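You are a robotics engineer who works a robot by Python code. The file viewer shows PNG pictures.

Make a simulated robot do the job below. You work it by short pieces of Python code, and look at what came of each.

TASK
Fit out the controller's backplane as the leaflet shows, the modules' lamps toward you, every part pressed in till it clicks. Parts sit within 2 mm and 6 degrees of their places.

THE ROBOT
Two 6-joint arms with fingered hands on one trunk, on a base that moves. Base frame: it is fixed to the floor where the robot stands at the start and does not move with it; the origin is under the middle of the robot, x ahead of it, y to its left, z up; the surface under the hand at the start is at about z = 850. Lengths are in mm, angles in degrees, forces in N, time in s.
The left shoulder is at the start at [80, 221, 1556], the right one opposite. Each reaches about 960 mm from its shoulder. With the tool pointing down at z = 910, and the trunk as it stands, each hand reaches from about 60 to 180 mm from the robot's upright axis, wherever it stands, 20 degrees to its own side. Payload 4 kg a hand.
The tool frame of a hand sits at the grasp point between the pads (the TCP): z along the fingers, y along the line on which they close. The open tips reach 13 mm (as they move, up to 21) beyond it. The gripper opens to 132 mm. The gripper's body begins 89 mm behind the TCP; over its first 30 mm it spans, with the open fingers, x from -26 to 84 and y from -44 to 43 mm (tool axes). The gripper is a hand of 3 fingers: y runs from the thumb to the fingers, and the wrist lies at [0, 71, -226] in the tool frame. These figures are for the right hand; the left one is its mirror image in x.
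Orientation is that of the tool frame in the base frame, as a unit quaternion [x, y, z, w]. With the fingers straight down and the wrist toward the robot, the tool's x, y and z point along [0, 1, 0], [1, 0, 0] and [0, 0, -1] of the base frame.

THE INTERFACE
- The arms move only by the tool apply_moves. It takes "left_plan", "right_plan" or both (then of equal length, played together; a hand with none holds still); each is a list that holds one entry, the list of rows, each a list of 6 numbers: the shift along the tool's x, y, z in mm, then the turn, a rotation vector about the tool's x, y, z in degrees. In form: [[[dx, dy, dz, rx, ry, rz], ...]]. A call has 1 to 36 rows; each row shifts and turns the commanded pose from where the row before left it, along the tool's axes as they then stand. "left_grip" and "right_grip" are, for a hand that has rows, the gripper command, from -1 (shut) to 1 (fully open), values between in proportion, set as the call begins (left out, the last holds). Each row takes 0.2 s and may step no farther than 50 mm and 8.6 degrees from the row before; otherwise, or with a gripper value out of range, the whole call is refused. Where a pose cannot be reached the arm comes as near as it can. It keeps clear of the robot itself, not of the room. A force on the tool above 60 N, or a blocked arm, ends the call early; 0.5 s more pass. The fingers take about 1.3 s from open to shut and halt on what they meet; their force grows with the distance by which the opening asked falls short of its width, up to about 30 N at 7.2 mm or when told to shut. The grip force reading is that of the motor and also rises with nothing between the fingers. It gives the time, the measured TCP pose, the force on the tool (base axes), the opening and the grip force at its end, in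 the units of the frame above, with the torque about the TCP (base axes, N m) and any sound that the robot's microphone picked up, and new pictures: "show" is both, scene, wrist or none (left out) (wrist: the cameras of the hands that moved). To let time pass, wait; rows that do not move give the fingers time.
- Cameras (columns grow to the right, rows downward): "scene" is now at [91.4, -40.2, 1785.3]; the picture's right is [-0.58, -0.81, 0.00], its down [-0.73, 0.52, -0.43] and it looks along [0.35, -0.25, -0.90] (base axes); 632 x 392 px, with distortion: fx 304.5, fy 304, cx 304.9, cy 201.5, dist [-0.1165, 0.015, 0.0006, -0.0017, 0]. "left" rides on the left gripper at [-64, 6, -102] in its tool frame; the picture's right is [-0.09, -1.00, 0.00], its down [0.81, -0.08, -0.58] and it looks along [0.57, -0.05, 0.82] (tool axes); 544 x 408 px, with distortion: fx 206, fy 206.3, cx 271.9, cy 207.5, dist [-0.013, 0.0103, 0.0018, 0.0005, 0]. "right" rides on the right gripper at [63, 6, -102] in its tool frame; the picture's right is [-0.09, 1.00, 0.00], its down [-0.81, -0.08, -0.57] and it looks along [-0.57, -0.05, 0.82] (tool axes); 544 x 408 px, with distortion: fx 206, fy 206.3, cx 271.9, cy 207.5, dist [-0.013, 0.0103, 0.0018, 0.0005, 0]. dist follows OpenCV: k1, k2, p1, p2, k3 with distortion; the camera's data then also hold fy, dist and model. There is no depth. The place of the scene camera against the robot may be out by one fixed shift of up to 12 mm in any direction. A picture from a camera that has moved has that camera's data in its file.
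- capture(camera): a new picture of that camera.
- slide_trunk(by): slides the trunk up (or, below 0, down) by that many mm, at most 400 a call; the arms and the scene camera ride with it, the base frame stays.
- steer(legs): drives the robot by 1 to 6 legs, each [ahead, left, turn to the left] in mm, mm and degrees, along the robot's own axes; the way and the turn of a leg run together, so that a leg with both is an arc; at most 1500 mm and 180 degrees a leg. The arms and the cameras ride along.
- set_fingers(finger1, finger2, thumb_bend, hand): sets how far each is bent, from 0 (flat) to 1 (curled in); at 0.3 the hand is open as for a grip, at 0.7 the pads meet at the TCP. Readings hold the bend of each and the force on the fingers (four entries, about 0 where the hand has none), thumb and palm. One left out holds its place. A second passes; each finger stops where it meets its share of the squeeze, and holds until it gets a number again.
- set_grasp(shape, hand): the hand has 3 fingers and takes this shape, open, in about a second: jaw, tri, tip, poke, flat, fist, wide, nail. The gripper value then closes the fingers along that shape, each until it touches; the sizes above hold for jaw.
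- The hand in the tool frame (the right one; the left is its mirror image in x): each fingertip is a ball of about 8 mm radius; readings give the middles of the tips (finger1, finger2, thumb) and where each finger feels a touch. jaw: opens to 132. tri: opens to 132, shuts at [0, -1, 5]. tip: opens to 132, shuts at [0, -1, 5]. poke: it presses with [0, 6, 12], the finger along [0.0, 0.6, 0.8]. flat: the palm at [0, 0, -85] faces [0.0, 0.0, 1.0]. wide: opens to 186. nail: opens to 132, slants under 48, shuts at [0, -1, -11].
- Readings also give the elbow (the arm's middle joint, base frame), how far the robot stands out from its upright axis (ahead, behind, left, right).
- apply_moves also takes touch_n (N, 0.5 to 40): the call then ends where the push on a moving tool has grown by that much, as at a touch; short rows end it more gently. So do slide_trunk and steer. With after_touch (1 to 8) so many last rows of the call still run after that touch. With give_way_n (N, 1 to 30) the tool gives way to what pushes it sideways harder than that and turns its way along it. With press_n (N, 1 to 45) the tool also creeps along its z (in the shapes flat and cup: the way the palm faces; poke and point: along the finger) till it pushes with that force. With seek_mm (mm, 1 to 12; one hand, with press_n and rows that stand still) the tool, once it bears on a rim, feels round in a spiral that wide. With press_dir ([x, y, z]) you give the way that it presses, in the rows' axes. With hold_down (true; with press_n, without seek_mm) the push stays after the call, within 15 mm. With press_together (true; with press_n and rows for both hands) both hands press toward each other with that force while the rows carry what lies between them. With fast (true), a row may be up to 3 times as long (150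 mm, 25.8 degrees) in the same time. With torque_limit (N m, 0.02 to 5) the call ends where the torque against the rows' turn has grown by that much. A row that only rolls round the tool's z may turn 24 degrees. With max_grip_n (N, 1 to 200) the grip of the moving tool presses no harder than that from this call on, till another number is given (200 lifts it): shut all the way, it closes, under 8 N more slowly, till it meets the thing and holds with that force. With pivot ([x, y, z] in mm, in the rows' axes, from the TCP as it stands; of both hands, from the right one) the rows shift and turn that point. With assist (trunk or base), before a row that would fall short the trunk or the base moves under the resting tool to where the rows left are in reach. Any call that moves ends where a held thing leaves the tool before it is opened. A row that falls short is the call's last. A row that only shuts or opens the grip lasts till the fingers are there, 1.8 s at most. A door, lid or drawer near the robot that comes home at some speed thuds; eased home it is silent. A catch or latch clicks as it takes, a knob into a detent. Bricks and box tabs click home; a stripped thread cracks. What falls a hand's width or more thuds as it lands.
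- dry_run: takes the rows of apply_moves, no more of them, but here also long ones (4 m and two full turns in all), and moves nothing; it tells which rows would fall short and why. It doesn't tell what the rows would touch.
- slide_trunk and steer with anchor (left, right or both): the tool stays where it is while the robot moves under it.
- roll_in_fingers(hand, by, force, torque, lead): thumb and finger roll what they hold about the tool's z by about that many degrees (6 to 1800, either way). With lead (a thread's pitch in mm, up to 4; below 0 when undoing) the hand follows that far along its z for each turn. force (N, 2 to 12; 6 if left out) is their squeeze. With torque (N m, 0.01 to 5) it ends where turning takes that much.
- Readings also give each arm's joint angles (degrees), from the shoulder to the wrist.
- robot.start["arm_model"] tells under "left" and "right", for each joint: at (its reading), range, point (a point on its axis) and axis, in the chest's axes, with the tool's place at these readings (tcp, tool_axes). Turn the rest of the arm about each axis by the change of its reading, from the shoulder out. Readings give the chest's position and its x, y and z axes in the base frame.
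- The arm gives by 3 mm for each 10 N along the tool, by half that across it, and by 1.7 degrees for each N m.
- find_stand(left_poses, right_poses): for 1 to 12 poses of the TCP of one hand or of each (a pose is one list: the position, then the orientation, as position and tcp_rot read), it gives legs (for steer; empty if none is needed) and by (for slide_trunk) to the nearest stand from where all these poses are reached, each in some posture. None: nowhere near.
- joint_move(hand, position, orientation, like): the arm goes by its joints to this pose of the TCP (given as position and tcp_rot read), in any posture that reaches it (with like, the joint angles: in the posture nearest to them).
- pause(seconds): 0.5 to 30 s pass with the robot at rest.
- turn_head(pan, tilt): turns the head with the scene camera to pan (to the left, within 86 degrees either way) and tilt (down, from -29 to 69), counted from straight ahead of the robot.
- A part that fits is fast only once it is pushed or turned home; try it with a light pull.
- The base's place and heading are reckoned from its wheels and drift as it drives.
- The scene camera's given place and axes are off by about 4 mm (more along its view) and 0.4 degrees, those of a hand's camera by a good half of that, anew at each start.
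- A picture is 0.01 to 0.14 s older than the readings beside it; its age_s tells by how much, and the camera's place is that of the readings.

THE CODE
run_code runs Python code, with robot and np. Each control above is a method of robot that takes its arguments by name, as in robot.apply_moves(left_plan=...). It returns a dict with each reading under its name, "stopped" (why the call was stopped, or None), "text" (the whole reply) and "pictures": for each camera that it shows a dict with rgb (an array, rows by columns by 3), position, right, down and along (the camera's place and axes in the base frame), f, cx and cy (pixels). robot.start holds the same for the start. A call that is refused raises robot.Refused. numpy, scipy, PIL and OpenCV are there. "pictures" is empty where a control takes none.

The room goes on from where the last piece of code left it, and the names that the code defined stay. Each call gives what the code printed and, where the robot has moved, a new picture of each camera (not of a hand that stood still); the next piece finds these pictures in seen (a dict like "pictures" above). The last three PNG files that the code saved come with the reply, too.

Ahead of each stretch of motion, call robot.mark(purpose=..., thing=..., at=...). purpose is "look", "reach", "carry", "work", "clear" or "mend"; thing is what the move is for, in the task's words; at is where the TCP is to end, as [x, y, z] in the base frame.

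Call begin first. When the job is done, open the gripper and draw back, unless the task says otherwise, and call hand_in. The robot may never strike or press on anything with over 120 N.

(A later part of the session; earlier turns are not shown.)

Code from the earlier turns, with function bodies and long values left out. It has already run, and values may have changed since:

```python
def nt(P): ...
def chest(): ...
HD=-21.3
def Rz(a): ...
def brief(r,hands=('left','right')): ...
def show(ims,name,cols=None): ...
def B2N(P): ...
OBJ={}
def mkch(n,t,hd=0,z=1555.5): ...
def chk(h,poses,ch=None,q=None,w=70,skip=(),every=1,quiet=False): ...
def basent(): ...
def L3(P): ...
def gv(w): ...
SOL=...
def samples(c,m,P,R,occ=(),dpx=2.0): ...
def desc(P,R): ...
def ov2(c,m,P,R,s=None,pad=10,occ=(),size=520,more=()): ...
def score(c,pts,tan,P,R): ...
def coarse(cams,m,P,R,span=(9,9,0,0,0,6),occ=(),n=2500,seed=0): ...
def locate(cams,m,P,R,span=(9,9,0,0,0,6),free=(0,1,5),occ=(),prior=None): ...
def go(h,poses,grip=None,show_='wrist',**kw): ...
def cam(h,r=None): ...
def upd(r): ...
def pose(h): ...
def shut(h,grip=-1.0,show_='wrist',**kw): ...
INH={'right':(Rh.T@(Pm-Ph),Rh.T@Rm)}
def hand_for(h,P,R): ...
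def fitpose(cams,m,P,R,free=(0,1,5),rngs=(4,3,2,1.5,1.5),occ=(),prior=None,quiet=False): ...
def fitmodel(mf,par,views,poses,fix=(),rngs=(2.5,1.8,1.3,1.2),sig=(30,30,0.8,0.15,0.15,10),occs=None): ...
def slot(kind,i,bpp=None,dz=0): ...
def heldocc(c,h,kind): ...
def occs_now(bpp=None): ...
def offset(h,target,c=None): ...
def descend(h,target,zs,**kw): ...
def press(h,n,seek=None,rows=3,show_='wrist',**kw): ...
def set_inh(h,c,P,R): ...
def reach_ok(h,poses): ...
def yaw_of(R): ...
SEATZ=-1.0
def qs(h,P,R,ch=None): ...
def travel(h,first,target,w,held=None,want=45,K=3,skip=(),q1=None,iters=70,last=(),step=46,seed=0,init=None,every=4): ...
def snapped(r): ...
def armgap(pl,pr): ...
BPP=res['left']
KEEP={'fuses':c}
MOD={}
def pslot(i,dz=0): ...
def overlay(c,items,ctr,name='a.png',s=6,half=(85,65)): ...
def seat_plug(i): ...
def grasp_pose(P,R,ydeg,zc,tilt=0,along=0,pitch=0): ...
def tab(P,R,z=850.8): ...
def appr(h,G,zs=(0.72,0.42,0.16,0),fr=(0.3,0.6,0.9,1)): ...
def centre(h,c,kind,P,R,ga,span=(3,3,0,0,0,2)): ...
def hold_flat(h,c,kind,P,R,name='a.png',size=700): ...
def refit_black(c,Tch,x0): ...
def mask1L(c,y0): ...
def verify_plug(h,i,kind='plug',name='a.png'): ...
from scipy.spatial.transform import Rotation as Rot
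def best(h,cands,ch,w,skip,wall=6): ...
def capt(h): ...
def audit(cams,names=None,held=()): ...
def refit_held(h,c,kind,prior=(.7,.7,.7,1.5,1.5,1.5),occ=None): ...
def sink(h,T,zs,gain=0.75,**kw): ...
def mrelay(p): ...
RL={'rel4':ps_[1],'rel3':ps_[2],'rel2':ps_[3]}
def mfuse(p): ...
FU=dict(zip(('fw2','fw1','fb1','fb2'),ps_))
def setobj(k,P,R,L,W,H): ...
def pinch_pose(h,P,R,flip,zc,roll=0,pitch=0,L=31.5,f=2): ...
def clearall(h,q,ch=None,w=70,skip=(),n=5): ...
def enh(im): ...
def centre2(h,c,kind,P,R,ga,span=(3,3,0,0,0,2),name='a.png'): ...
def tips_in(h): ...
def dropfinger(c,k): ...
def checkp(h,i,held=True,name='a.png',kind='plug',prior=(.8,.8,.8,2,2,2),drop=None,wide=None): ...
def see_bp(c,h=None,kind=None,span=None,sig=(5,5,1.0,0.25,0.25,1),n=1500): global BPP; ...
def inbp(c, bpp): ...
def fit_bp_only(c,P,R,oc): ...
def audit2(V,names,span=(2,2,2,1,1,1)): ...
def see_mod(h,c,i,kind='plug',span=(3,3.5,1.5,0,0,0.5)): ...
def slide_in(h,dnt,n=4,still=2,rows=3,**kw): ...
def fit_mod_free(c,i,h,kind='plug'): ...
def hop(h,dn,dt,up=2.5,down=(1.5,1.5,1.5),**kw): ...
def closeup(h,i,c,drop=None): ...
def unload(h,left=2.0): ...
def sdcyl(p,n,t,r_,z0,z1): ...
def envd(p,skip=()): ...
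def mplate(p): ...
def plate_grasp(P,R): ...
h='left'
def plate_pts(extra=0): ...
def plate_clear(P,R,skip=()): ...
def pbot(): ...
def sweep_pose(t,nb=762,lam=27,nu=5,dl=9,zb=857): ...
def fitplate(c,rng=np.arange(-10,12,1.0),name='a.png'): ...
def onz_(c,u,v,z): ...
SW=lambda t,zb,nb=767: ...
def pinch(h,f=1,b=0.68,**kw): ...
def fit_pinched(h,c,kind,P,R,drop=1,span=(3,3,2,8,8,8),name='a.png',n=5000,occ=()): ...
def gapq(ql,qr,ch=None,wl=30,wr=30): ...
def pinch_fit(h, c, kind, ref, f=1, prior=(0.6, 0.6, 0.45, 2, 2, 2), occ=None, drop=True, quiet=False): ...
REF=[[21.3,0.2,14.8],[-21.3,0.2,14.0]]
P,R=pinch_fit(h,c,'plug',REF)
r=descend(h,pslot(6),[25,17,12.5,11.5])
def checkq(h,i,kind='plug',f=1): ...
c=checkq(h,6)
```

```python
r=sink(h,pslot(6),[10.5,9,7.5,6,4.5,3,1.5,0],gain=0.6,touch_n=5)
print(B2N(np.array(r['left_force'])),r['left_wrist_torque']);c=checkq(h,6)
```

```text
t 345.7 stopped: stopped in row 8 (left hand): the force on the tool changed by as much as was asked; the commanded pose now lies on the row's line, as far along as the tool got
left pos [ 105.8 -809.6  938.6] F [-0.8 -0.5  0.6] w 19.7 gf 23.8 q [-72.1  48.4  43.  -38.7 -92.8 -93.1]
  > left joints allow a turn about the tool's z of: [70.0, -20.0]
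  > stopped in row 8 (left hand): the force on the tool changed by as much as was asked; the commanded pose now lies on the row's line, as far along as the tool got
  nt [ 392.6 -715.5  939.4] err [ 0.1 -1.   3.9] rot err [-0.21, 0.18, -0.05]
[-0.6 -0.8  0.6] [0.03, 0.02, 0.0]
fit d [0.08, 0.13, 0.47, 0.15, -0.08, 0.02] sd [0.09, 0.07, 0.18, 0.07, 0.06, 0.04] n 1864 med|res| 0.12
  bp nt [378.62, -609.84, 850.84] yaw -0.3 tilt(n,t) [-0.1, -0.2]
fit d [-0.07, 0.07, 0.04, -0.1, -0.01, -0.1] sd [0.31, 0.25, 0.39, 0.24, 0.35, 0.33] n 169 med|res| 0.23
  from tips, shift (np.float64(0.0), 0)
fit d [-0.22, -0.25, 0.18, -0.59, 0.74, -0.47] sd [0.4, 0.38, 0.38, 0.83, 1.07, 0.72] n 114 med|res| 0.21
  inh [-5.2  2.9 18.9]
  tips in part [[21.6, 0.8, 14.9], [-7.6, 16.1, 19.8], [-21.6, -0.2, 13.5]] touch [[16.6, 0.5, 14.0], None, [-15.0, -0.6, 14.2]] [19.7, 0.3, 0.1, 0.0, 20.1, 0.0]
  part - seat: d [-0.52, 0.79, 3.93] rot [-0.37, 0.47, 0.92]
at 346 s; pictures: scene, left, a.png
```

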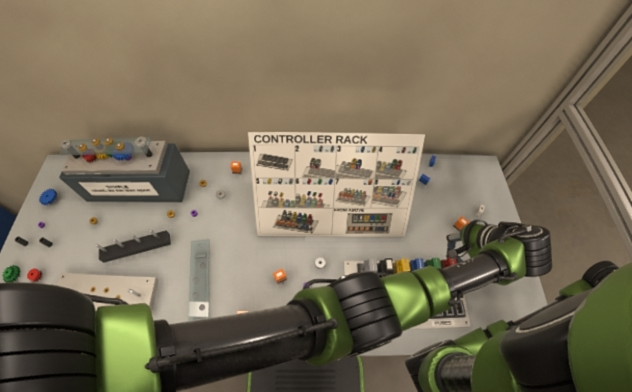

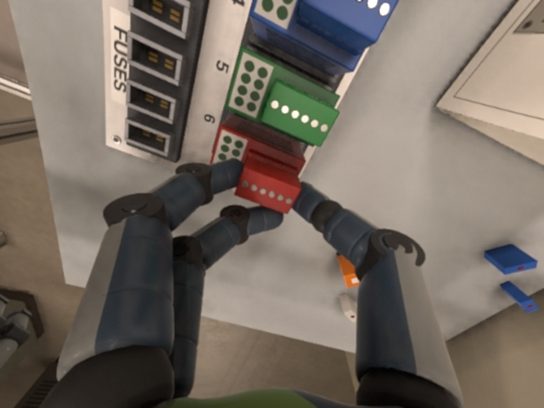

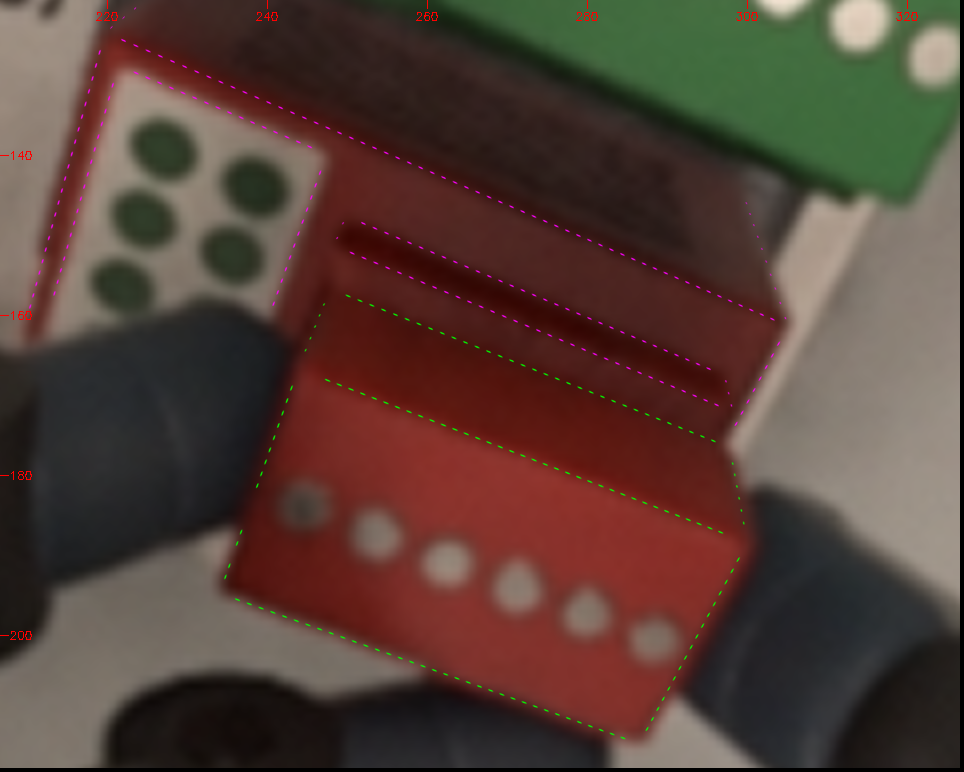

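```python
robot.mark(purpose='work',thing='red plug',at=L3(hand_for(h,*pslot(6))[0]))
r=press(h,21,rows=7);print(snapped(r),r['left_finger forces']);c=checkq(h,6)
```

```text
t 347.8 stopped: None
left pos [ 107.7 -809.3  930.5] F [ 4.   1.8 17.7] w 21.9 gf 29.4 q [-71.9  49.5  39.4 -38.5 -90.8 -91.9]
  > left joints allow a turn about the tool's z of: [70.0, -10.0]
  > heard: snap
  moved [ 2.   1.2 -8.6] T [0.21, 0.29, -0.01] [('left_mean force', [0.98, 1.23, 13.12]), ('right_mean force', [-0.13, -0.16, -0.01])]
True [23.6, 1.3, 0.0, 0.1, 28.0, 0.0]
fit d [0.12, 0.28, 0.91, 0.34, -0.12, 0.05] sd [0.09, 0.07, 0.16, 0.07, 0.05, 0.04] n 1927 med|res| 0.10
  bp nt [378.3, -609.01, 851.1] yaw -0.3 tilt(n,t) [-0.1, -0.3]
fit d [0.01, 0.02, -0.05, -0.04, -0.02, -0.23] sd [0.3, 0.25, 0.4, 0.25, 0.35, 0.33] n 149 med|res| 0.14
  from tips, shift (np.float64(-1.0), 0.6)
fit d [-0.09, 0.15, 0.16, 0.94, -0.2, -0.13] sd [0.42, 0.42, 0.4, 0.89, 1.24, 0.8] n 92 med|res| 0.10
  inh [-4.2  4.8 17.3]
  tips in part [[22.0, -0.2, 14.2], [-11.4, 15.5, 17.7], [-19.7, -0.4, 14.3]] touch [[16.6, 0.7, 13.1], [-11.1, 7.8, 18.5], [-15.0, -0.9, 14.4]] [23.6, 1.3, 0.0, 0.1, 28.0, 0.0]
  part - seat: d [-1.41, 1.59, -2.85] rot [0.73, 1.52, 1.23]
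at 348 s; pictures: scene, left, a.png
```

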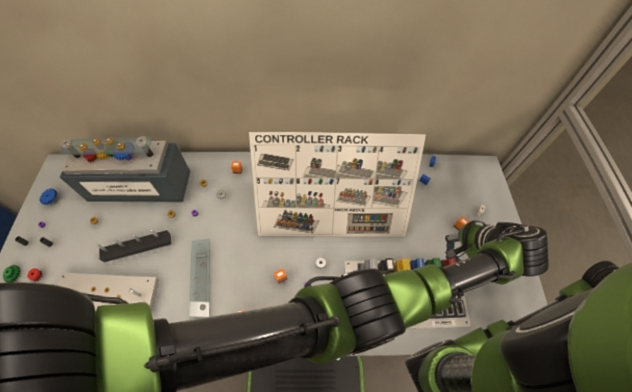

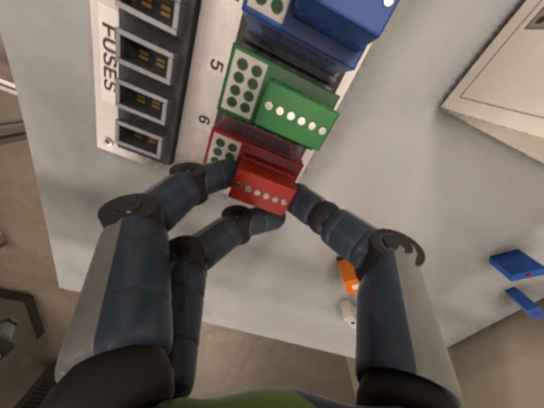

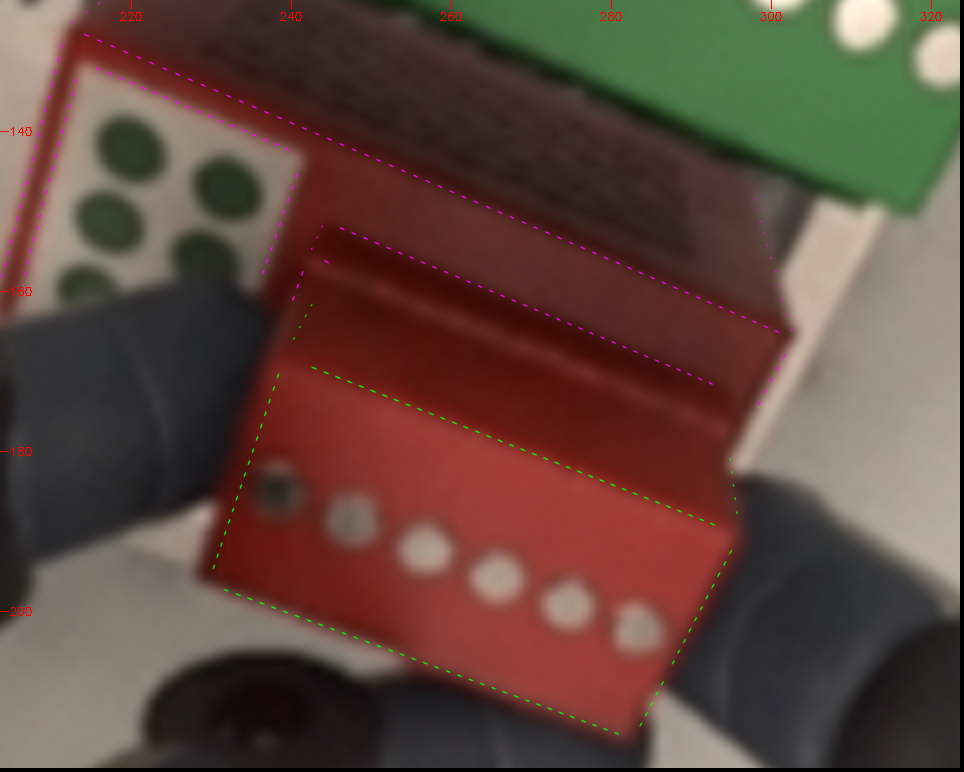

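```python
r2=unload(h)
robot.mark(purpose='clear',thing='red plug',at=L3(pose(h)[0]+[0,0,45]))
r=shut(h,gv(46))
verify_plug(h,6);seat_plug(6);c=cam(h,r);KEEP['redseat']=(c,BPP)
A=audit([c],['red','pred','green','pgreen','pblue','blue'])
```

```text
t 348.6 stopped: None
left pos [ 107.7 -810.5  931.1] F [4.  0.6 6.2] w 21.4 gf 29.8 q [-71.9  49.1  40.4 -38.6 -91.4 -92.3]
  > left joints allow a turn about the tool's z of: [70.0, -10.0]
  nt [ 394.8 -716.   931.1] err [-0.4 -2.3 -6.9] rot err [0.1, 0.06, -0.01]
  F nt [3.5 2.  6.2]
t 351.6 stopped: None
left pos [ 107.4 -809.5  932.6] F [-0.4 -0.1  0.6] w 45.5 gf 0.0 q [-71.7  49.4  40.  -38.3 -91.5 -92.6]
  > left joints allow a turn about the tool's z of: [70.0, -20.0]
  tips [[-12.1, 31.8, 4.9], [11.4, 30.3, 4.7], [0.2, -32.1, 4.6]] ff [0.1, 0.0, 0.0, 0.0, 0.0, 0.1] T [0.0, 0.01, 0.03] nt [ 395.  -715.   932.9]
fit d [0.07, 0.22, 0.7, 0.28, -0.06, 0.04] sd [0.08, 0.07, 0.16, 0.07, 0.06, 0.04] n 2084 med|res| 0.11
  bp nt [378.16, -609.99, 851.12] yaw -0.3 tilt(n,t) [-0.1, -0.3]
plug against its seat:
fit d [0.22, -0.01, 0.07, 0.36, 0.56, -0.25] sd [0.3, 0.35, 0.6, 0.61, 0.81, 0.59] n 96 med|res| 0.11
blue [-0.2  1.6  0.7] [-0.2  0.2 -0.2]
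green [-0.3 -0.   0.1] [ 0.2  0.3 -0.4]
red [-0.  -0.2  0. ] [-0.4  0.  -0.5]
pgreen [ 0.5 -0.1 -0.7] [ 0.9 -0.3  0.3]
pblue [-0.2 -1.2 -1.3] [ 0.1 -0.2  0. ]
pred [-0.8  1.1  1.7] [ 0.2 -0.7 -0.3]
at 352 s; pictures: scene, left, a.png
```

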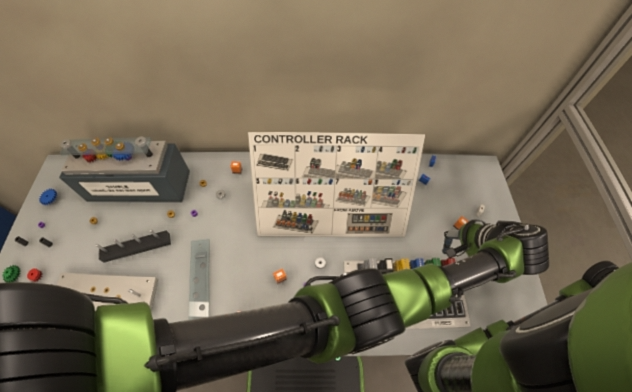

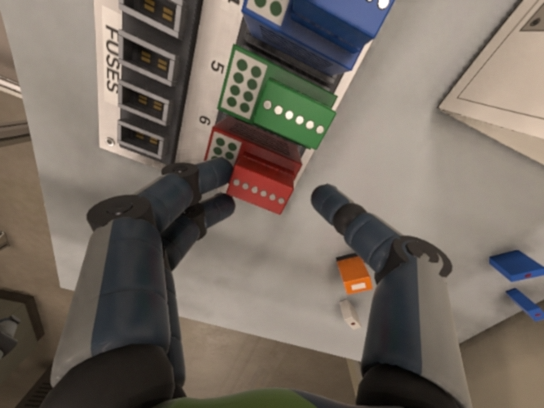

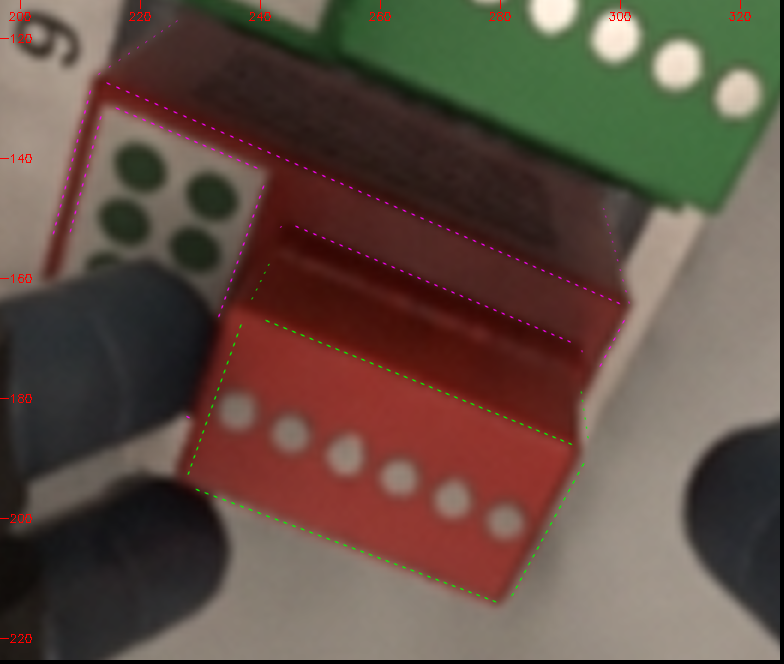

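```python
print(SOL['relay'],SOL['fuse']);print({k:desc(*v) for k,v in RL.items()},{k:desc(*v) for k,v in FU.items()})
bn=basent();print(bn)
def rel_opts(h,name,P,R,cands,zs=(1420,1480,1540),w=44,zc=28,skip=()):
    for yd,tilt,pitch in cands:
        G=grasp_pose(P,R,yd,zc,tilt,0,pitch);s='%s yd %d tilt %d pitch %d:'%(name,yd,tilt,pitch)
        for z in zs:
            ch=mkch(bn[0],bn[1],bn[2],z);q=qs(h,*G,ch);q2=qs(h,G[0]+[0,0,50],G[1],ch)
            s+='\n     %d '%z+(str(q[0].round())+' up q6 %s '%(q2[0][4].round() if q2 else None)+str(clearall(h,q[0],ch,w=w,skip=(name,)+tuple(skip),n=2)) if q else '-')
        print(s)
rel_opts(h,'rel3',*tab(*RL['rel3']),[(180,0,0),(180,-10,0),(0,10,0)])
rel_opts(h,'rel2',*tab(*RL['rel2']),[(0,10,0),(0,18,0)])
rel_opts(h,'rel1',*tab(*RL['rel1']),[(0,12,0),(0,20,0)])
rel_opts(h,'s1',*slot('r',1,dz=-1),[(180,0,0),(180,-10,0),(0,10,0)],skip=('bpl',))
rel_opts(h,'s2',*slot('r',2,dz=-1),[(0,10,0),(0,18,0)],skip=('bpl',))
rel_opts(h,'s3',*slot('r',3,dz=-1),[(0,12,0),(0,20,0)],skip=('bpl',))
```

```text
{'boxes': [(array([-13.5, -10.7,   0. ]), array([13.5, 10.7,  6.5])), (array([-13.5, -10.7,   6.5]), array([13.5, 10.7, 36.9]))], 'rects': [(np.float64(15.33694900183167), np.float64(8.602891781035654), np.float64(37.11199480107112), 0, 0)]} {'boxes': [(array([-14.1,  -6. ,   0. ]), array([14.1,  6. , 26.6]))], 'rects': []}
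{'rel4': 'nt [527.74, -800.6, 851.61] yaw 42.9 tilt(n,t) [-0.1, 0.1]', 'rel3': 'nt [275.48, -195.59, 850.22] yaw 90.2 tilt(n,t) [0.1, 0.1]', 'rel2': 'nt [377.47, -279.09, 850.66] yaw 117.8 tilt(n,t) [-0.0, 0.0]', 'rel1': 'nt [727.79, -124.16, 850.8] yaw 84.8 tilt(n,t) [0.0, 0.0]'} {'fw2': 'nt [575.86, -875.77, 850.73] yaw 150.1 tilt(n,t) [-0.0, -0.0]', 'fw1': 'nt [273.72, -312.7, 850.83] yaw -1.3 tilt(n,t) [-0.0, 0.1]', 'fb1': 'nt [688.56, -721.83, 850.78] yaw 49.5 tilt(n,t) [-0.0, 0.0]', 'fb2': 'nt [761.6, -764.52, 851.12] yaw 160.4 tilt(n,t) [-0.0, 0.0]'}
[  55.6 -344.9    0.4]
rel3 yd 180 tilt 0 pitch 0:
     1420 -
     1480 -
     1540 [ -46.  -27.  110.  -28. -111.  -47.] up q6 None ['finger-table 19', 'finger-plate 47']
rel3 yd 180 tilt -10 pitch 0:
     1420 -
     1480 -
     1540 [ -56.  -31.  111.  -30. -109.  -33.] up q6 -116.0 ['finger-table 17', 'finger-plate 46']
rel3 yd 0 tilt 10 pitch 0:
     1420 [  0. -47. 138.  40. -84.  84.] up q6 -90.0 ['finger-table 17', 'finger-plate 43']
     1480 [  0. -45. 127.  41. -77.  78.] up q6 -83.0 ['finger-table 17', 'finger-plate 43']
     1540 [  0. -42. 116.  43. -71.  72.] up q6 -76.0 ['finger-table 17', 'finger-plate 43']
rel2 yd 0 tilt 10 pitch 0:
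     1420 [-33. -28. 130.  13. -63. 145.] up q6 -72.0 ['finger-table 17', 'finger-purple2 39']
     1480 [-33. -28. 120.  15. -53. 142.] up q6 -61.0 ['finger-table 17', 'finger-purple2 39']
     1540 [-33. -26. 109.  17. -44. 139.] up q6 -52.0 ['finger-table 17', 'finger-purple2 39']
rel2 yd 0 tilt 18 pitch 0:
     1420 [-41. -30. 130.   1. -57. 152.] up q6 -66.0 ['finger-table 16', 'finger-purple2 38']
     1480 [-41. -30. 120.   1. -47. 152.] up q6 -55.0 ['finger-table 16', 'finger-purple2 38']
     1540 [-41. -28. 108.   1. -37. 151.] up q6 -45.0 ['finger-table 16', 'finger-purple2 38']
rel1 yd 0 tilt 12 pitch 0:
     1420 [  8.  28.  67.  42. -94.  76.] up q6 -100.0 ['finger-table 17', 'cam-wall 23']
     1480 [  8.  29.  55.  42. -86.  69.] up q6 -92.0 ['finger-table 17', 'cam-wall 23']
     1540 [  8.  35.  36.  43. -75.  59.] up q6 -84.0 ['finger-table 17', 'cam-wall 23']
rel1 yd 0 tilt 20 pitch 0:
     1420 [  8.  23.  74.  43. -90.  71.] up q6 -95.0 ['finger-table 15', 'cam-wall 41']
     1480 [  8.  23.  63.  44. -82.  64.] up q6 -88.0 ['finger-table 15', 'cam-wall 41']
     1540 [  8.  27.  47.  46. -73.  55.] up q6 -81.0 ['finger-table 15', 'cam-wall 41']
s1 yd 180 tilt 0 pitch 0:
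     1420 [ -78.   -1.  110.  -39.  -97. -112.] up q6 -103.0 ['finger-grey 7', 'finger-pgrey 22']
     1480 [ -78.   -2.  102.  -39.  -89. -106.] up q6 -96.0 ['finger-grey 7', 'finger-pgrey 22']
     1540 [ -78.   -2.   91.  -39.  -81. -100.] up q6 -88.0 ['finger-grey 7', 'finger-pgrey 22']
s1 yd 180 tilt -10 pitch 0:
     1420 [ -76.   -7.  116.  -36.  -88. -107.] up q6 -96.0 ['finger-grey 10', 'finger-pgrey 28']
     1480 [ -76.   -8.  107.  -36.  -80. -101.] up q6 -87.0 ['finger-grey 10', 'finger-pgrey 28']
     1540 [-76.  -8.  97. -38. -72. -94.] up q6 -79.0 ['finger-grey 10', 'finger-pgrey 28']
s1 yd 0 tilt 10 pitch 0:
     1420 -
     1480 [ -55.    1.   97.   41. -112.   62.] up q6 None ['finger-grey 4', 'finger-pgrey 21']
     1540 [ -55.    2.   87.   38. -104.   55.] up q6 -111.0 ['finger-grey 4', 'finger-pgrey 21']
s2 yd 0 tilt 10 pitch 0:
     1420 -
     1480 [ -58.    6.   91.   41. -109.   64.] up q6 -115.0 ['finger-grey 1', 'finger-black 4']
     1540 [ -58.    7.   80.   39. -101.   57.] up q6 -108.0 ['finger-grey 1', 'finger-black 4']
s2 yd 0 tilt 18 pitch 0:
     1420 [ -56.    3.  103.   46. -112.   65.] up q6 None ['finger-grey 0', 'finger-black 5']
     1480 [ -56.    2.   94.   44. -105.   57.] up q6 -111.0 ['finger-grey 0', 'finger-black 5']
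     1540 [-56.   3.  84.  42. -98.  50.] up q6 -104.0 ['finger-grey 0', 'finger-black 5']
s3 yd 0 tilt 12 pitch 0:
     1420 [ -61.   12.   94.   44. -113.   71.] up q6 None ['finger-black 1', 'finger-yellow 4']
     1480 [ -61.   11.   85.   41. -105.   64.] up q6 -111.0 ['finger-black 1', 'finger-yellow 4']
     1540 [-61.  12.  74.  40. -97.  57.] up q6 -104.0 ['finger-black 1', 'finger-yellow 4']
s3 yd 0 tilt 20 pitch 0:
     1420 [ -58.    7.   98.   46. -108.   65.] up q6 -114.0 ['finger-black 0', 'finger-yellow 5']
     1480 [ -59.    7.   89.   44. -101.   57.] up q6 -107.0 ['finger-black 0', 'finger-yellow 5']
     1540 [-59.   8.  78.  43. -94.  50.] up q6 -100.0 ['finger-black 0', 'finger-yellow 5']
at 352 s; pictures: none, as the robot has not moved
```

```python
robot.mark(purpose='clear',thing='red plug',at=L3(pose(h)[0]+[0,0,120]))
r=upd(robot.slide_trunk(by=120));brief(r);print(chest()[0])
GA=(0,30,10,0,0)
G=grasp_pose(*tab(*RL['rel3']),*GA);Gp=(G[0]+[0,0,45],G[1])
pr=travel(h,[],Gp,w=46,want=50,K=3,iters=80,every=2);print(armgap(pr,[pose('right')]))
```

```text
t 353.7 stopped: None
left pos [ 108.7 -809.9 1053.1] F [-0.5  0.1  0.6] w 45.8 gf 0.0 q [-71.7  49.3  40.2 -38.3 -91.6 -92.7]
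right pos [-153.2 -939.4 1063.5] F [-0.6 -0.3 -0.4] w 29.5 gf 0.0 q [  69.2   -2.4  120.8  -39.6 -103.2 -118.7]
[ -76.6 -346.4 1537.4]
path cost 273 clear [99, 89, 81, 73, 68, 65, 64, 65, 67, 65, 61, 61, 64, 62, 63, 67, 73, 66, 56, 50, 48, 49, 53, 53, 55, 55, 38, 31]
0 [ 407.  -702.9 1042. ] [-69.   46.6  43.9 -35.2 -92.5 -88.1] e0.0 90 finger-pred
2 [ 428.5 -674.  1024.2] [-64.2  39.5  54.6 -29.4 -96.1 -79. ] e0.0 74 finger-pgreen
4 [ 447.  -638.7 1010.7] [-59.1  32.2  64.9 -23.3 -99.4 -69.5] e0.0 66 finger-pgreen
6 [ 461.2 -598.2  999.8] [ -53.8   25.1   74.3  -16.6 -102.   -59.6] e0.0 66 finger-pblue
8 [ 470.4 -554.6  989.9] [ -48.3   18.1   82.5   -9.5 -103.6  -49.3] e0.0 68 finger-board
10 [ 474.1 -509.7  981.9] [ -42.7   11.3   89.7   -2.2 -104.4  -38.9] e0.0 62 finger-pgrey
12 [ 472.  -464.6  977.1] [ -37.     4.6   96.4    5.1 -104.7  -28.3] e0.0 61 finger-board
14 [ 463.6 -420.   976.7] [ -31.5   -2.2  103.    12.1 -104.6  -17.6] e0.0 63 finger-board
16 [ 449.7 -377.5  979.9] [ -26.    -8.9  109.5   18.6 -104.    -6.7] e0.0 73 finger-board
18 [ 432.2 -338.7  983.5] [ -20.9  -15.3  115.3   24.4 -102.7    4.4] e0.0 80 finger-rel2
20 [ 413.1 -304.4  984.2] [ -16.2  -21.1  119.7   29.1 -100.6   15.7] e0.0 73 finger-rel2
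22 [ 393.4 -274.3  980.1] [-12.1 -26.2 122.6  32.8 -97.5  26.9] e0.0 69 finger-rel2
24 [ 372.1 -248.2  971. ] [ -8.5 -30.5 124.2  35.5 -93.7  38.2] e0.0 63 finger-rel2
26 [ 348.  -226.2  959.1] [ -5.3 -34.3 124.9  37.7 -89.3  49.3] e0.0 63 finger-rel2
28 [ 320.7 -209.1  946.5] [ -2.2 -37.9 125.   39.4 -84.7  60.3] e0.0 55 finger-rel3
30 [ 290.6 -197.9  934.8] [  0.7 -41.2 124.9  40.9 -80.1  71.2] e0.0 34 finger-rel3
31 [ 274.8 -194.6  929.7] [  2.1 -42.9 124.8  41.6 -77.6  76.7] e0.0 31 finger-rel3
worst (30.6, 'finger-rel3', 31) max e 0.0 min margin 5
rows 32
[60, 88, 108, 120, 134, 150, 166, 183, 199, 205, 211, 217, 223, 228, 233, 238, 243, 249, 254, 261, 268, 276, 284, 293, 303, 310, 311, 313, 315, 316, 317, 319]
at 354 s; pictures: scene, right, left
```

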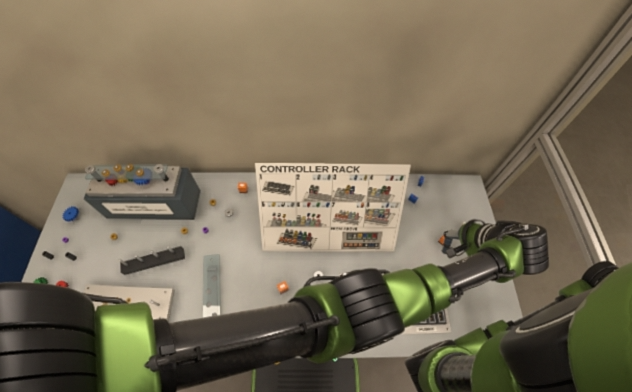

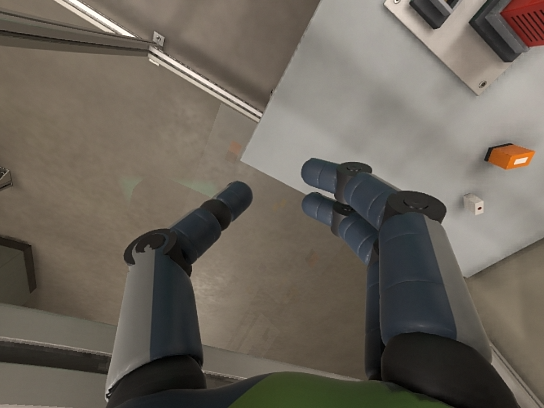

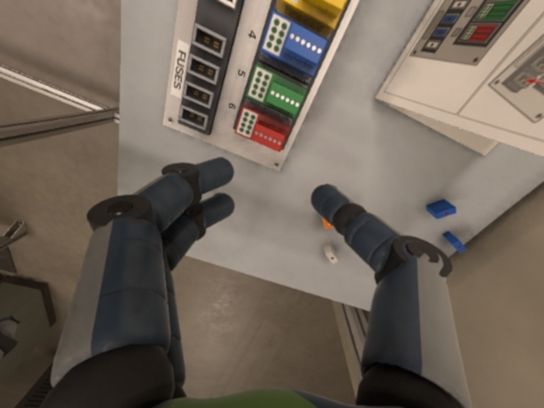

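```python
print(reach_ok(h,pr))
robot.mark(purpose='reach',thing='orange relay',at=L3(G[0]))
r=go(h,pr,grip=44,show_='both')
c=cam(h,r);P,R=locate([c],'relay',*tab(*RL['rel3']),span=(5,5,0,0,0,6));KEEP['rel3a']=c
show([ov2(c,'relay',P,R,pad=30,size=800)],'a.png')
```

```text
True
t 361.4 stopped: None
left pos [ 185.4 -281.5  930.9] F [-0.3  0.6  0. ] w 44.9 gf 0.0 q [  2.5 -43.2 125.   41.7 -77.7  76.4]
  > left joints allow a turn about the tool's z of: [70.0, -40.0]
  nt [ 275.5 -194.8  930.8] err [ 0.7 -0.2  1.1] rot err [-0.19, 0.2, 0.09]
fit d [0.03, -0.07, -1.41] sd [0.18, 0.16, 1.28] n 119 med|res| 0.31
   nt [275.44, -195.16, 850.8] yaw 89.7 tilt(n,t) [0.1, 0.1]
at 361 s; pictures: scene, left, a.png
```

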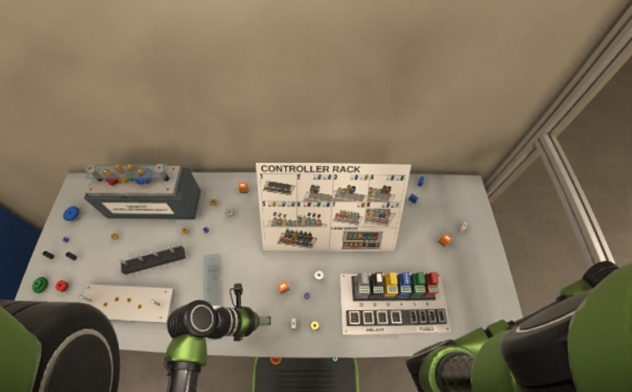

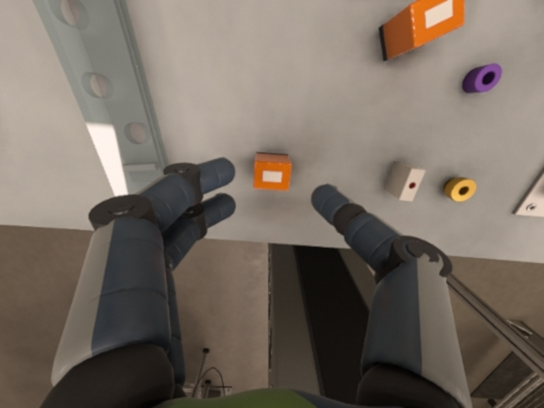

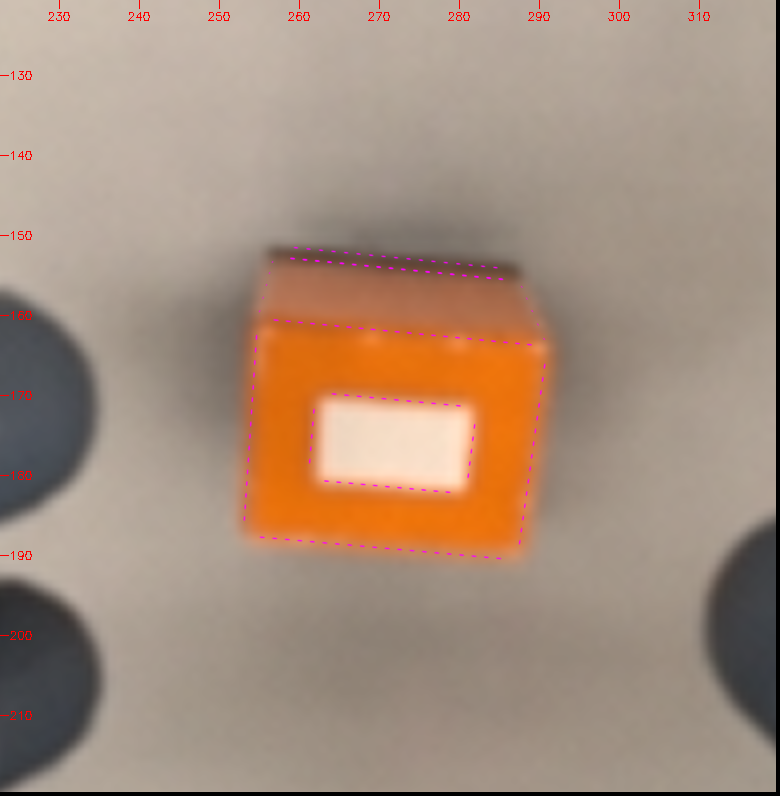

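```python
G=grasp_pose(P,R,*GA);pr=appr(h,G);chk(h,pr,w=44,skip=('rel3',),quiet=True)
r=go(h,pr);c=cam(h,r);KEEP['rel3b']=c
P,R,e=centre(h,c,'relay',P,R,GA)
show([enh(ov2(c,'relay',P,R,pad=30,size=800))],'a.png')
```

```text
worst (43.2, 'finger-plate', 3) max e 0.0 min margin 18
t 362.7 stopped: None
left pos [ 185.9 -279.6  882.5] F [0.  1.2 0.3] w 44.9 gf 0.0 q [  2.4 -40.9 116.1  42.4 -73.1  71.5]
  > left joints allow a turn about the tool's z of: [290.0, -40.0]
  nt [ 274.9 -192.8  883.1] err [ 0.2  1.4 -1.7] rot err [0.26, 0.13, 0.13]
fit d [0.19, -0.03, 0.25, -0.69] sd [0.11, 0.19, 0.59, 0.63] n 179 med|res| 0.18
   nt [275.29, -194.78, 851.05] yaw 91.1 tilt(n,t) [0.1, 0.1]
   left e [-0.  -1.  -1.9] rot [ 0.  -0.1 -1.3]
at 363 s; pictures: scene, left, a.png
```

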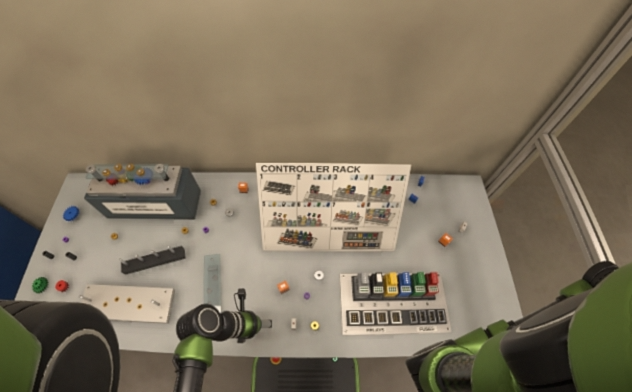

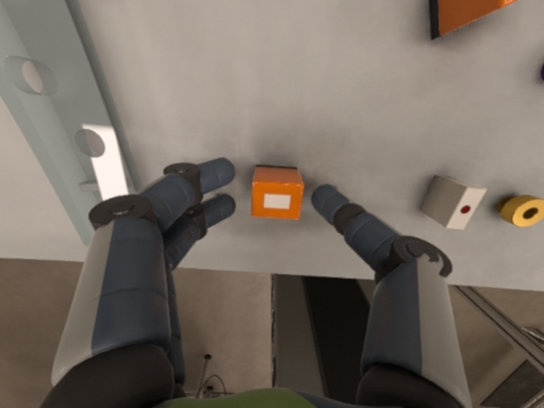

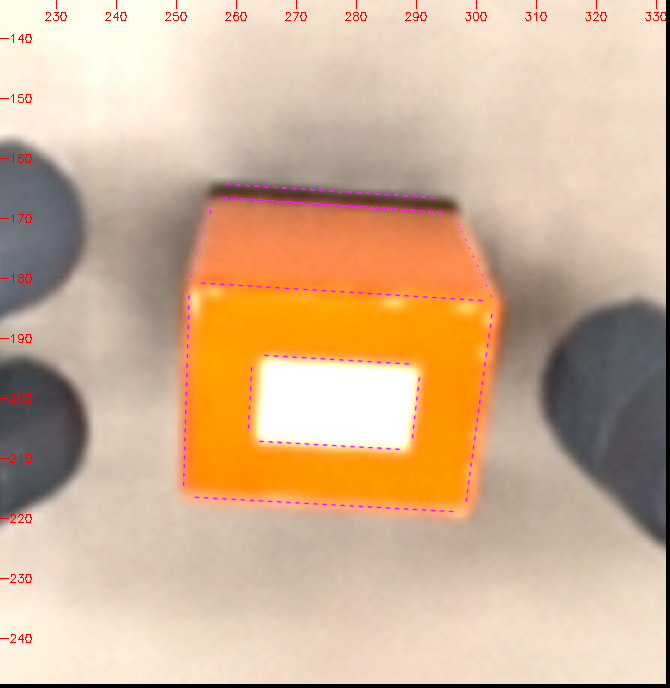

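```python
par=dict(Lb=27.3,Wb=21.5,hb=6.5,L=28,W=22,H=36.9,ll=14.2,lw=8.0)
SOL['relay']=mrelay(par)
vs=[KEEP['rel3a'],KEEP['rel3b'],KEEP['rel3a'],KEEP['red1'],KEEP['red2'],KEEP['back1']]
ps=[]
for cc,k in zip(vs,['rel3','rel3','rel2','rel1','rel1','rel3']):
    ps.append(locate([cc],'relay',*tab(*RL[k]),span=(5,5,0,0,0,4)))
par2,ps2=fitmodel(mrelay,par,vs,ps,sig=(30,30,0.6,0.3,0.3,10))
show([enh(ov2(cc,mrelay(par2),*p,pad=8,size=400)) for cc,p in zip(vs,ps2)],'a.png',cols=3)
```

```text
fit d [0.63, 0.16, -2.01] sd [0.23, 0.17, 1.32] n 120 med|res| 0.23
   nt [275.09, -194.68, 850.8] yaw 88.7 tilt(n,t) [0.1, 0.1]
fit d [-0.15, 0.09, 0.8] sd [0.12, 0.1, 0.7] n 174 med|res| 0.21
   nt [275.11, -195.13, 850.8] yaw 91.5 tilt(n,t) [0.1, 0.1]
fit d [-0.07, -0.41, 0.64] sd [0.1, 0.1, 0.64] n 160 med|res| 0.24
   nt [379.76, -280.58, 850.8] yaw 118.8 tilt(n,t) [-0.0, 0.0]
fit d [0.04, -0.25, 0.31] sd [0.19, 0.15, 0.85] n 142 med|res| 0.24
   nt [728.97, -126.4, 850.8] yaw 86.0 tilt(n,t) [0.0, 0.0]
fit d [-0.0, 0.38, -3.37] sd [0.18, 0.12, 0.58] n 179 med|res| 0.16
   nt [728.14, -126.33, 850.8] yaw 84.5 tilt(n,t) [0.0, 0.0]
fit d [-0.43, -0.69, 2.2] sd [0.38, 0.49, 2.25] n 102 med|res| 0.14
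   nt [274.28, -196.14, 850.8] yaw 93.5 tilt(n,t) [0.1, 0.1]
{'Lb': '27.12±0.42', 'Wb': '21.17±0.21', 'hb': '6.02±0.27', 'L': '27.24±0.17', 'W': '21.05±0.12', 'H': '36.76±0.28', 'll': '15.67±0.36', 'lw': '8.50±0.17'}
nt [275.38, -195.15, 850.53] yaw 90.4 tilt(n,t) [0.2, 0.0]
nt [275.25, -194.78, 850.59] yaw 91.0 tilt(n,t) [0.1, 0.0]
nt [379.3, -280.29, 851.18] yaw 118.0 tilt(n,t) [-0.1, -0.1]
nt [728.74, -126.57, 850.61] yaw 85.5 tilt(n,t) [-0.2, 0.1]
nt [728.63, -126.14, 851.17] yaw 87.6 tilt(n,t) [-0.1, -0.1]
nt [273.96, -196.12, 850.77] yaw 92.3 tilt(n,t) [0.1, 0.1]
at 363 s; pictures: a.png
```

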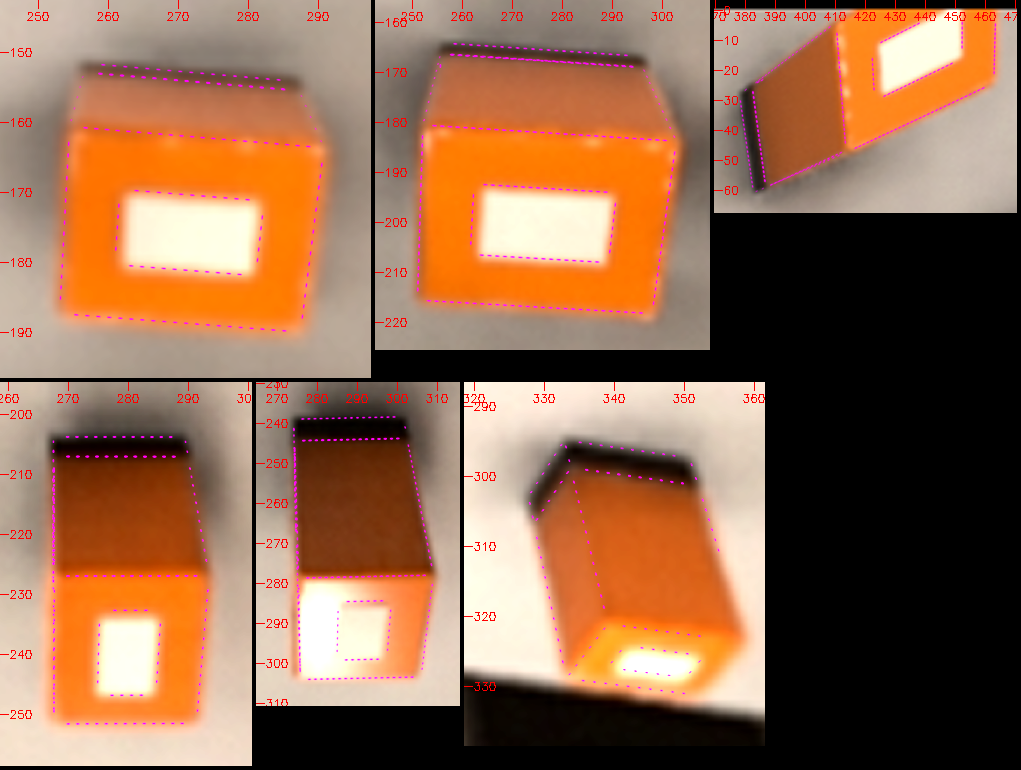

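```python
SOL['relay']=mrelay(dict(Lb=27.2,Wb=21.3,hb=6.1,L=27.3,W=21.3,H=36.9,ll=15.4,lw=8.4))
for k,i in (('rel1',3),('rel2',2)): RL[k]=tab(ps2[i][0],Rz(HD+yaw_of(ps2[i][1])))
r=shut(h);print(r['left_touch'])
c=cam(h,r);P,R=hold_flat(h,c,'relay',*ps2[1]);tips_in(h)
```

```text
t 364.2 stopped: None
left pos [ 185.6 -279.5  882.4] F [0.  0.4 1.1] w 23.5 gf 29.7 q [  2.4 -40.9 116.1  42.3 -73.1  71.6]
  > left joints allow a turn about the tool's z of: [290.0, -40.0]
  tips [[-12.4, 19.2, 4.8], [12.9, 20.4, 5.4], [0.4, -19.6, 3.9]] ff [14.8, 14.8, 0.0, 0.1, 29.6, 0.0] T [-0.01, 0.0, -0.01] nt [ 274.6 -192.7  882.9]
[[-10.6, 15.3, 5.2], [10.6, 15.4, 5.0], [-0.6, -13.5, 2.4]]
fit d [0.58, 0.35, -0.88, 0.27, 0.04, -0.18] sd [0.48, 0.22, 0.62, 0.34, 0.75, 0.72] n 164 med|res| 0.16
   nt [274.56, -191.43, 850.73] yaw 89.5 tilt(n,t) [0.3, 0.0]
  inh [ 5.6  1.1 31.7]
  tips in part [[18.0, -12.9, 29.8], [19.1, 11.9, 24.7], [-20.9, -0.3, 28.2]] touch [[14.1, -11.2, 29.0], [14.1, 9.7, 25.5], [-14.8, -1.0, 29.9]] [14.8, 14.8, 0.0, 0.1, 29.6, 0.0]
at 364 s; pictures: scene, left, a.png
```

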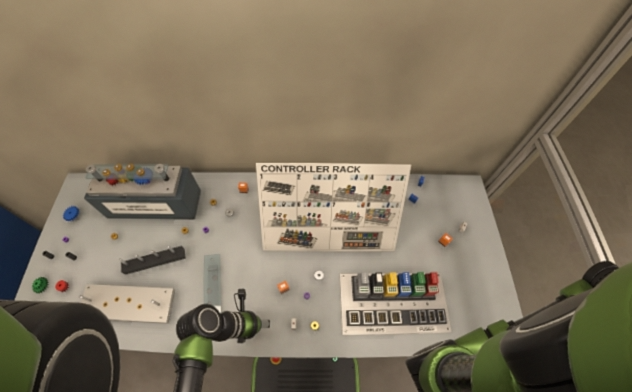

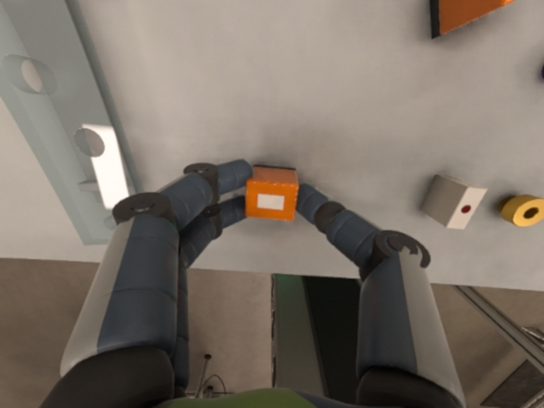

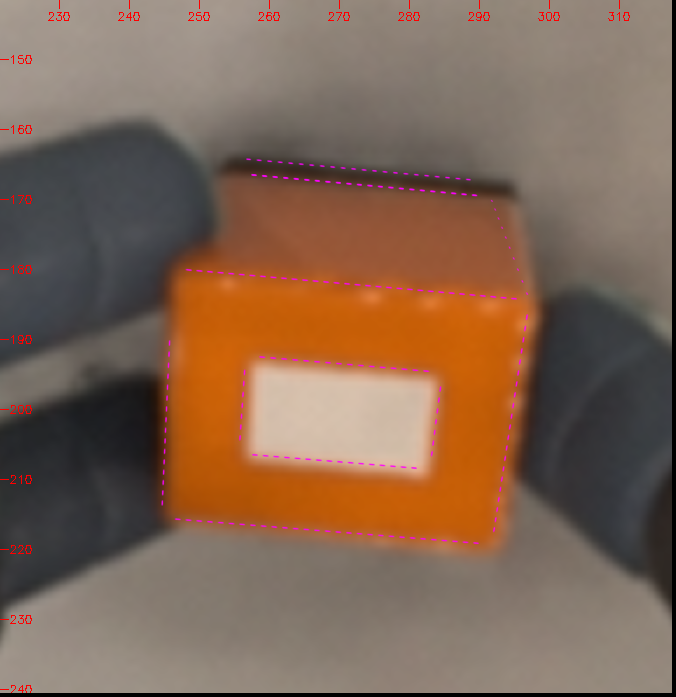

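```python
def held_box(h,kind):
    p,Ri=INH[h];b=SOL[kind]['boxes'];H=max(hi[2] for lo,hi in b);L=max(hi[0] for lo,hi in b);W=max(hi[1] for lo,hi in b)
    return np.array([np.r_[p+Ri@[x,0,z],W*1.15] for x in (-(L-W),L-W) for z in (W*0.8,H/2,H-W*0.8)])
del OBJ['rel3'];RS=lambda i,dz=0:slot('r',i,dz=SEATZ+dz);print(SEATZ)
T=hand_for(h,*RS(1,34));P0,R0=pose(h);print(nt(T[0]),qs(h,*T))
pr=travel(h,[(P0+[0,0,22],R0)],T,w=26,held=held_box(h,'relay'),want=30,K=3,iters=70,every=1);print(reach_ok(h,pr))
```

```text
-1.0
[ 290.3 -484.8  932. ] [array([ -54.2,    2. ,   92.6,   39.1, -109.2,   58.9])]
path cost 53 clear [19, 27, 35, 42, 49, 52, 51, 51, 49, 46, 45, 44, 41, 38, 36, 34, 33, 33, 35, 37, 41, 46, 51, 49, 41, 32, 26, 19]
0 [ 282.  -203.   914.2] [ -0.7 -40.3 121.   42.3 -77.5  74.5] e0.0 73 finger-table
1 [ 293.2 -224.7  931.6] [ -5.6 -37.8 122.6  43.3 -81.8  74.3] e0.0 71 finger-fw1
2 [ 300.4 -247.3  945. ] [-10.4 -35.1 123.3  44.3 -85.8  73.8] e0.0 67 finger-fw1
3 [ 304.6 -270.5  952.1] [-15.1 -32.1 122.7  45.3 -89.4  73. ] e0.0 63 finger-rel2
4 [ 307.2 -295.   954.4] [-19.8 -28.5 120.9  46.2 -92.7  71.8] e0.0 63 finger-rel2
5 [ 309.  -322.4  956.7] [-24.8 -24.5 118.6  47.1 -95.7  70.9] e0.0 66 finger-fw1
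6 [ 310.3 -355.4  964.7] [-30.4 -20.  116.6  48.  -98.7  70.8] e0.0 76 finger-fw1
7 [ 309.7 -391.7  974.6] [ -36.4  -15.   114.4   48.2 -101.5   71.1] e0.0 97 finger-purple2
8 [ 307.4 -421.9  972.3] [ -41.8  -10.3  110.3   46.8 -103.8   69.6] e0.0 76 finger-grey
9 [ 303.7 -445.6  960.1] [ -46.2   -6.   104.8   44.5 -105.7   66.5] e0.0 50 finger-grey
10 [ 298.2 -466.   945.6] [ -50.3   -1.9   98.7   41.9 -107.5   62.8] e0.0 31 finger-grey
11 [ 290.3 -484.8  932. ] [ -54.2    2.    92.6   39.1 -109.2   58.9] e0.0 26 finger-grey
worst (25.6, 'finger-grey', 11) max e 0.0 min margin 1
rows 12
True
at 364 s; pictures: scene
```

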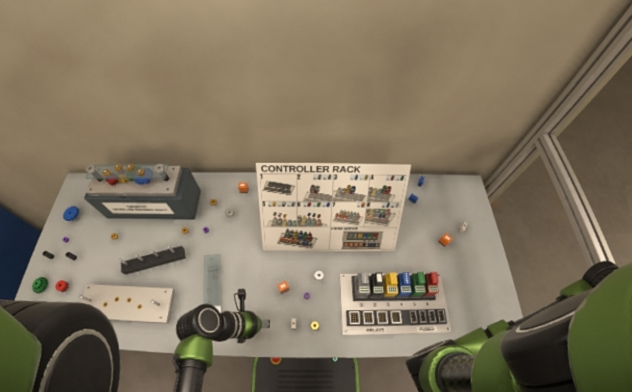

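```python
robot.mark(purpose='carry',thing='orange relay',at=L3(hand_for(h,*RS(1))[0]))
r=go(h,[(P0+[0,0,12],R0)]+pr);print(r['left_finger forces'],r['left_fingertips'])
def checkr(h,T,kind='relay',wide=None,prior=(.7,.7,.5,1.5,1.5,1.5),span=(3,3.5,1.5,0,0,0.5),name='a.png',s=8,half=(60,48),c=None):
    c=c or cam(h,r)
    if wide:
        o=heldocc(c,h,kind);set_inh(h,c,*coarse([c],kind,o[1],o[2],wide,occ=occs_now(),n=4000))
    m,oc=see_bp(c,h,kind,span=span)
    P,R=refit_held(h,c,kind,prior);set_inh(h,c,P,R);tips_in(h);offset(h,T(),c)
    if name: overlay(c,[(kind,P,R,occs_now()+[(SOL['bp'],*BPP)],(0,255,0)),(m,*BPP,[heldocc(c,h,kind)],(255,0,255))],P+[0,0,10],name,s=s,half=half)
    return c
c=checkr(h,lambda:RS(1),wide=(2.5,1.5,0.7,2,4,3),span=(4,5,2,0,0,0.7))
```

```text
t 367.9 stopped: None
left pos [  92.8 -559.8  933.1] F [ 0.2  0.4 -1.8] w 23.8 gf 29.7 q [ -55.     1.4   93.7   38.9 -108.8   59.5]
  > left joints allow a turn about the tool's z of: [10.0, -110.0]
  nt [ 289.5 -487.5  933.7] err [-0.8 -2.7  1.7] rot err [-0.19, -0.31, -0.17]
[15.2, 15.1, 0.0, 0.0, 30.3, 0.0] [[-12.4, 19.2, 4.8], [11.6, 19.0, 4.5], [0.4, -19.6, 3.9]]
  inh [ 5.5 -1.3 31.1]
fit d [-0.05, 0.02, -0.14, 0.02, 0.11, 0.0] sd [0.08, 0.07, 0.15, 0.06, 0.08, 0.04] n 2192 med|res| 0.16
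  bp nt [377.54, -609.73, 851.84] yaw -0.2 tilt(n,t) [0.1, -0.0]
  held shift (np.float64(0.0), 0)
fit d [0.12, -0.62, 0.09, -1.29, 0.24, -0.51] sd [0.48, 0.2, 0.42, 0.38, 0.83, 0.72] n 169 med|res| 0.14
  inh [ 4.8 -1.1 31.1]
  tips in part [[18.2, -13.2, 30.0], [18.8, 10.5, 26.4], [-20.1, 0.5, 26.4]] touch [[13.3, -12.0, 29.4], [14.9, 10.3, 25.8], [-14.1, -0.1, 28.3]] [15.2, 15.1, 0.0, 0.0, 30.3, 0.0]
  part - seat: d [-2.25, -3.76, 36.04] rot [-0.63, 2.82, 1.38]
at 368 s; pictures: scene, left, a.png
```

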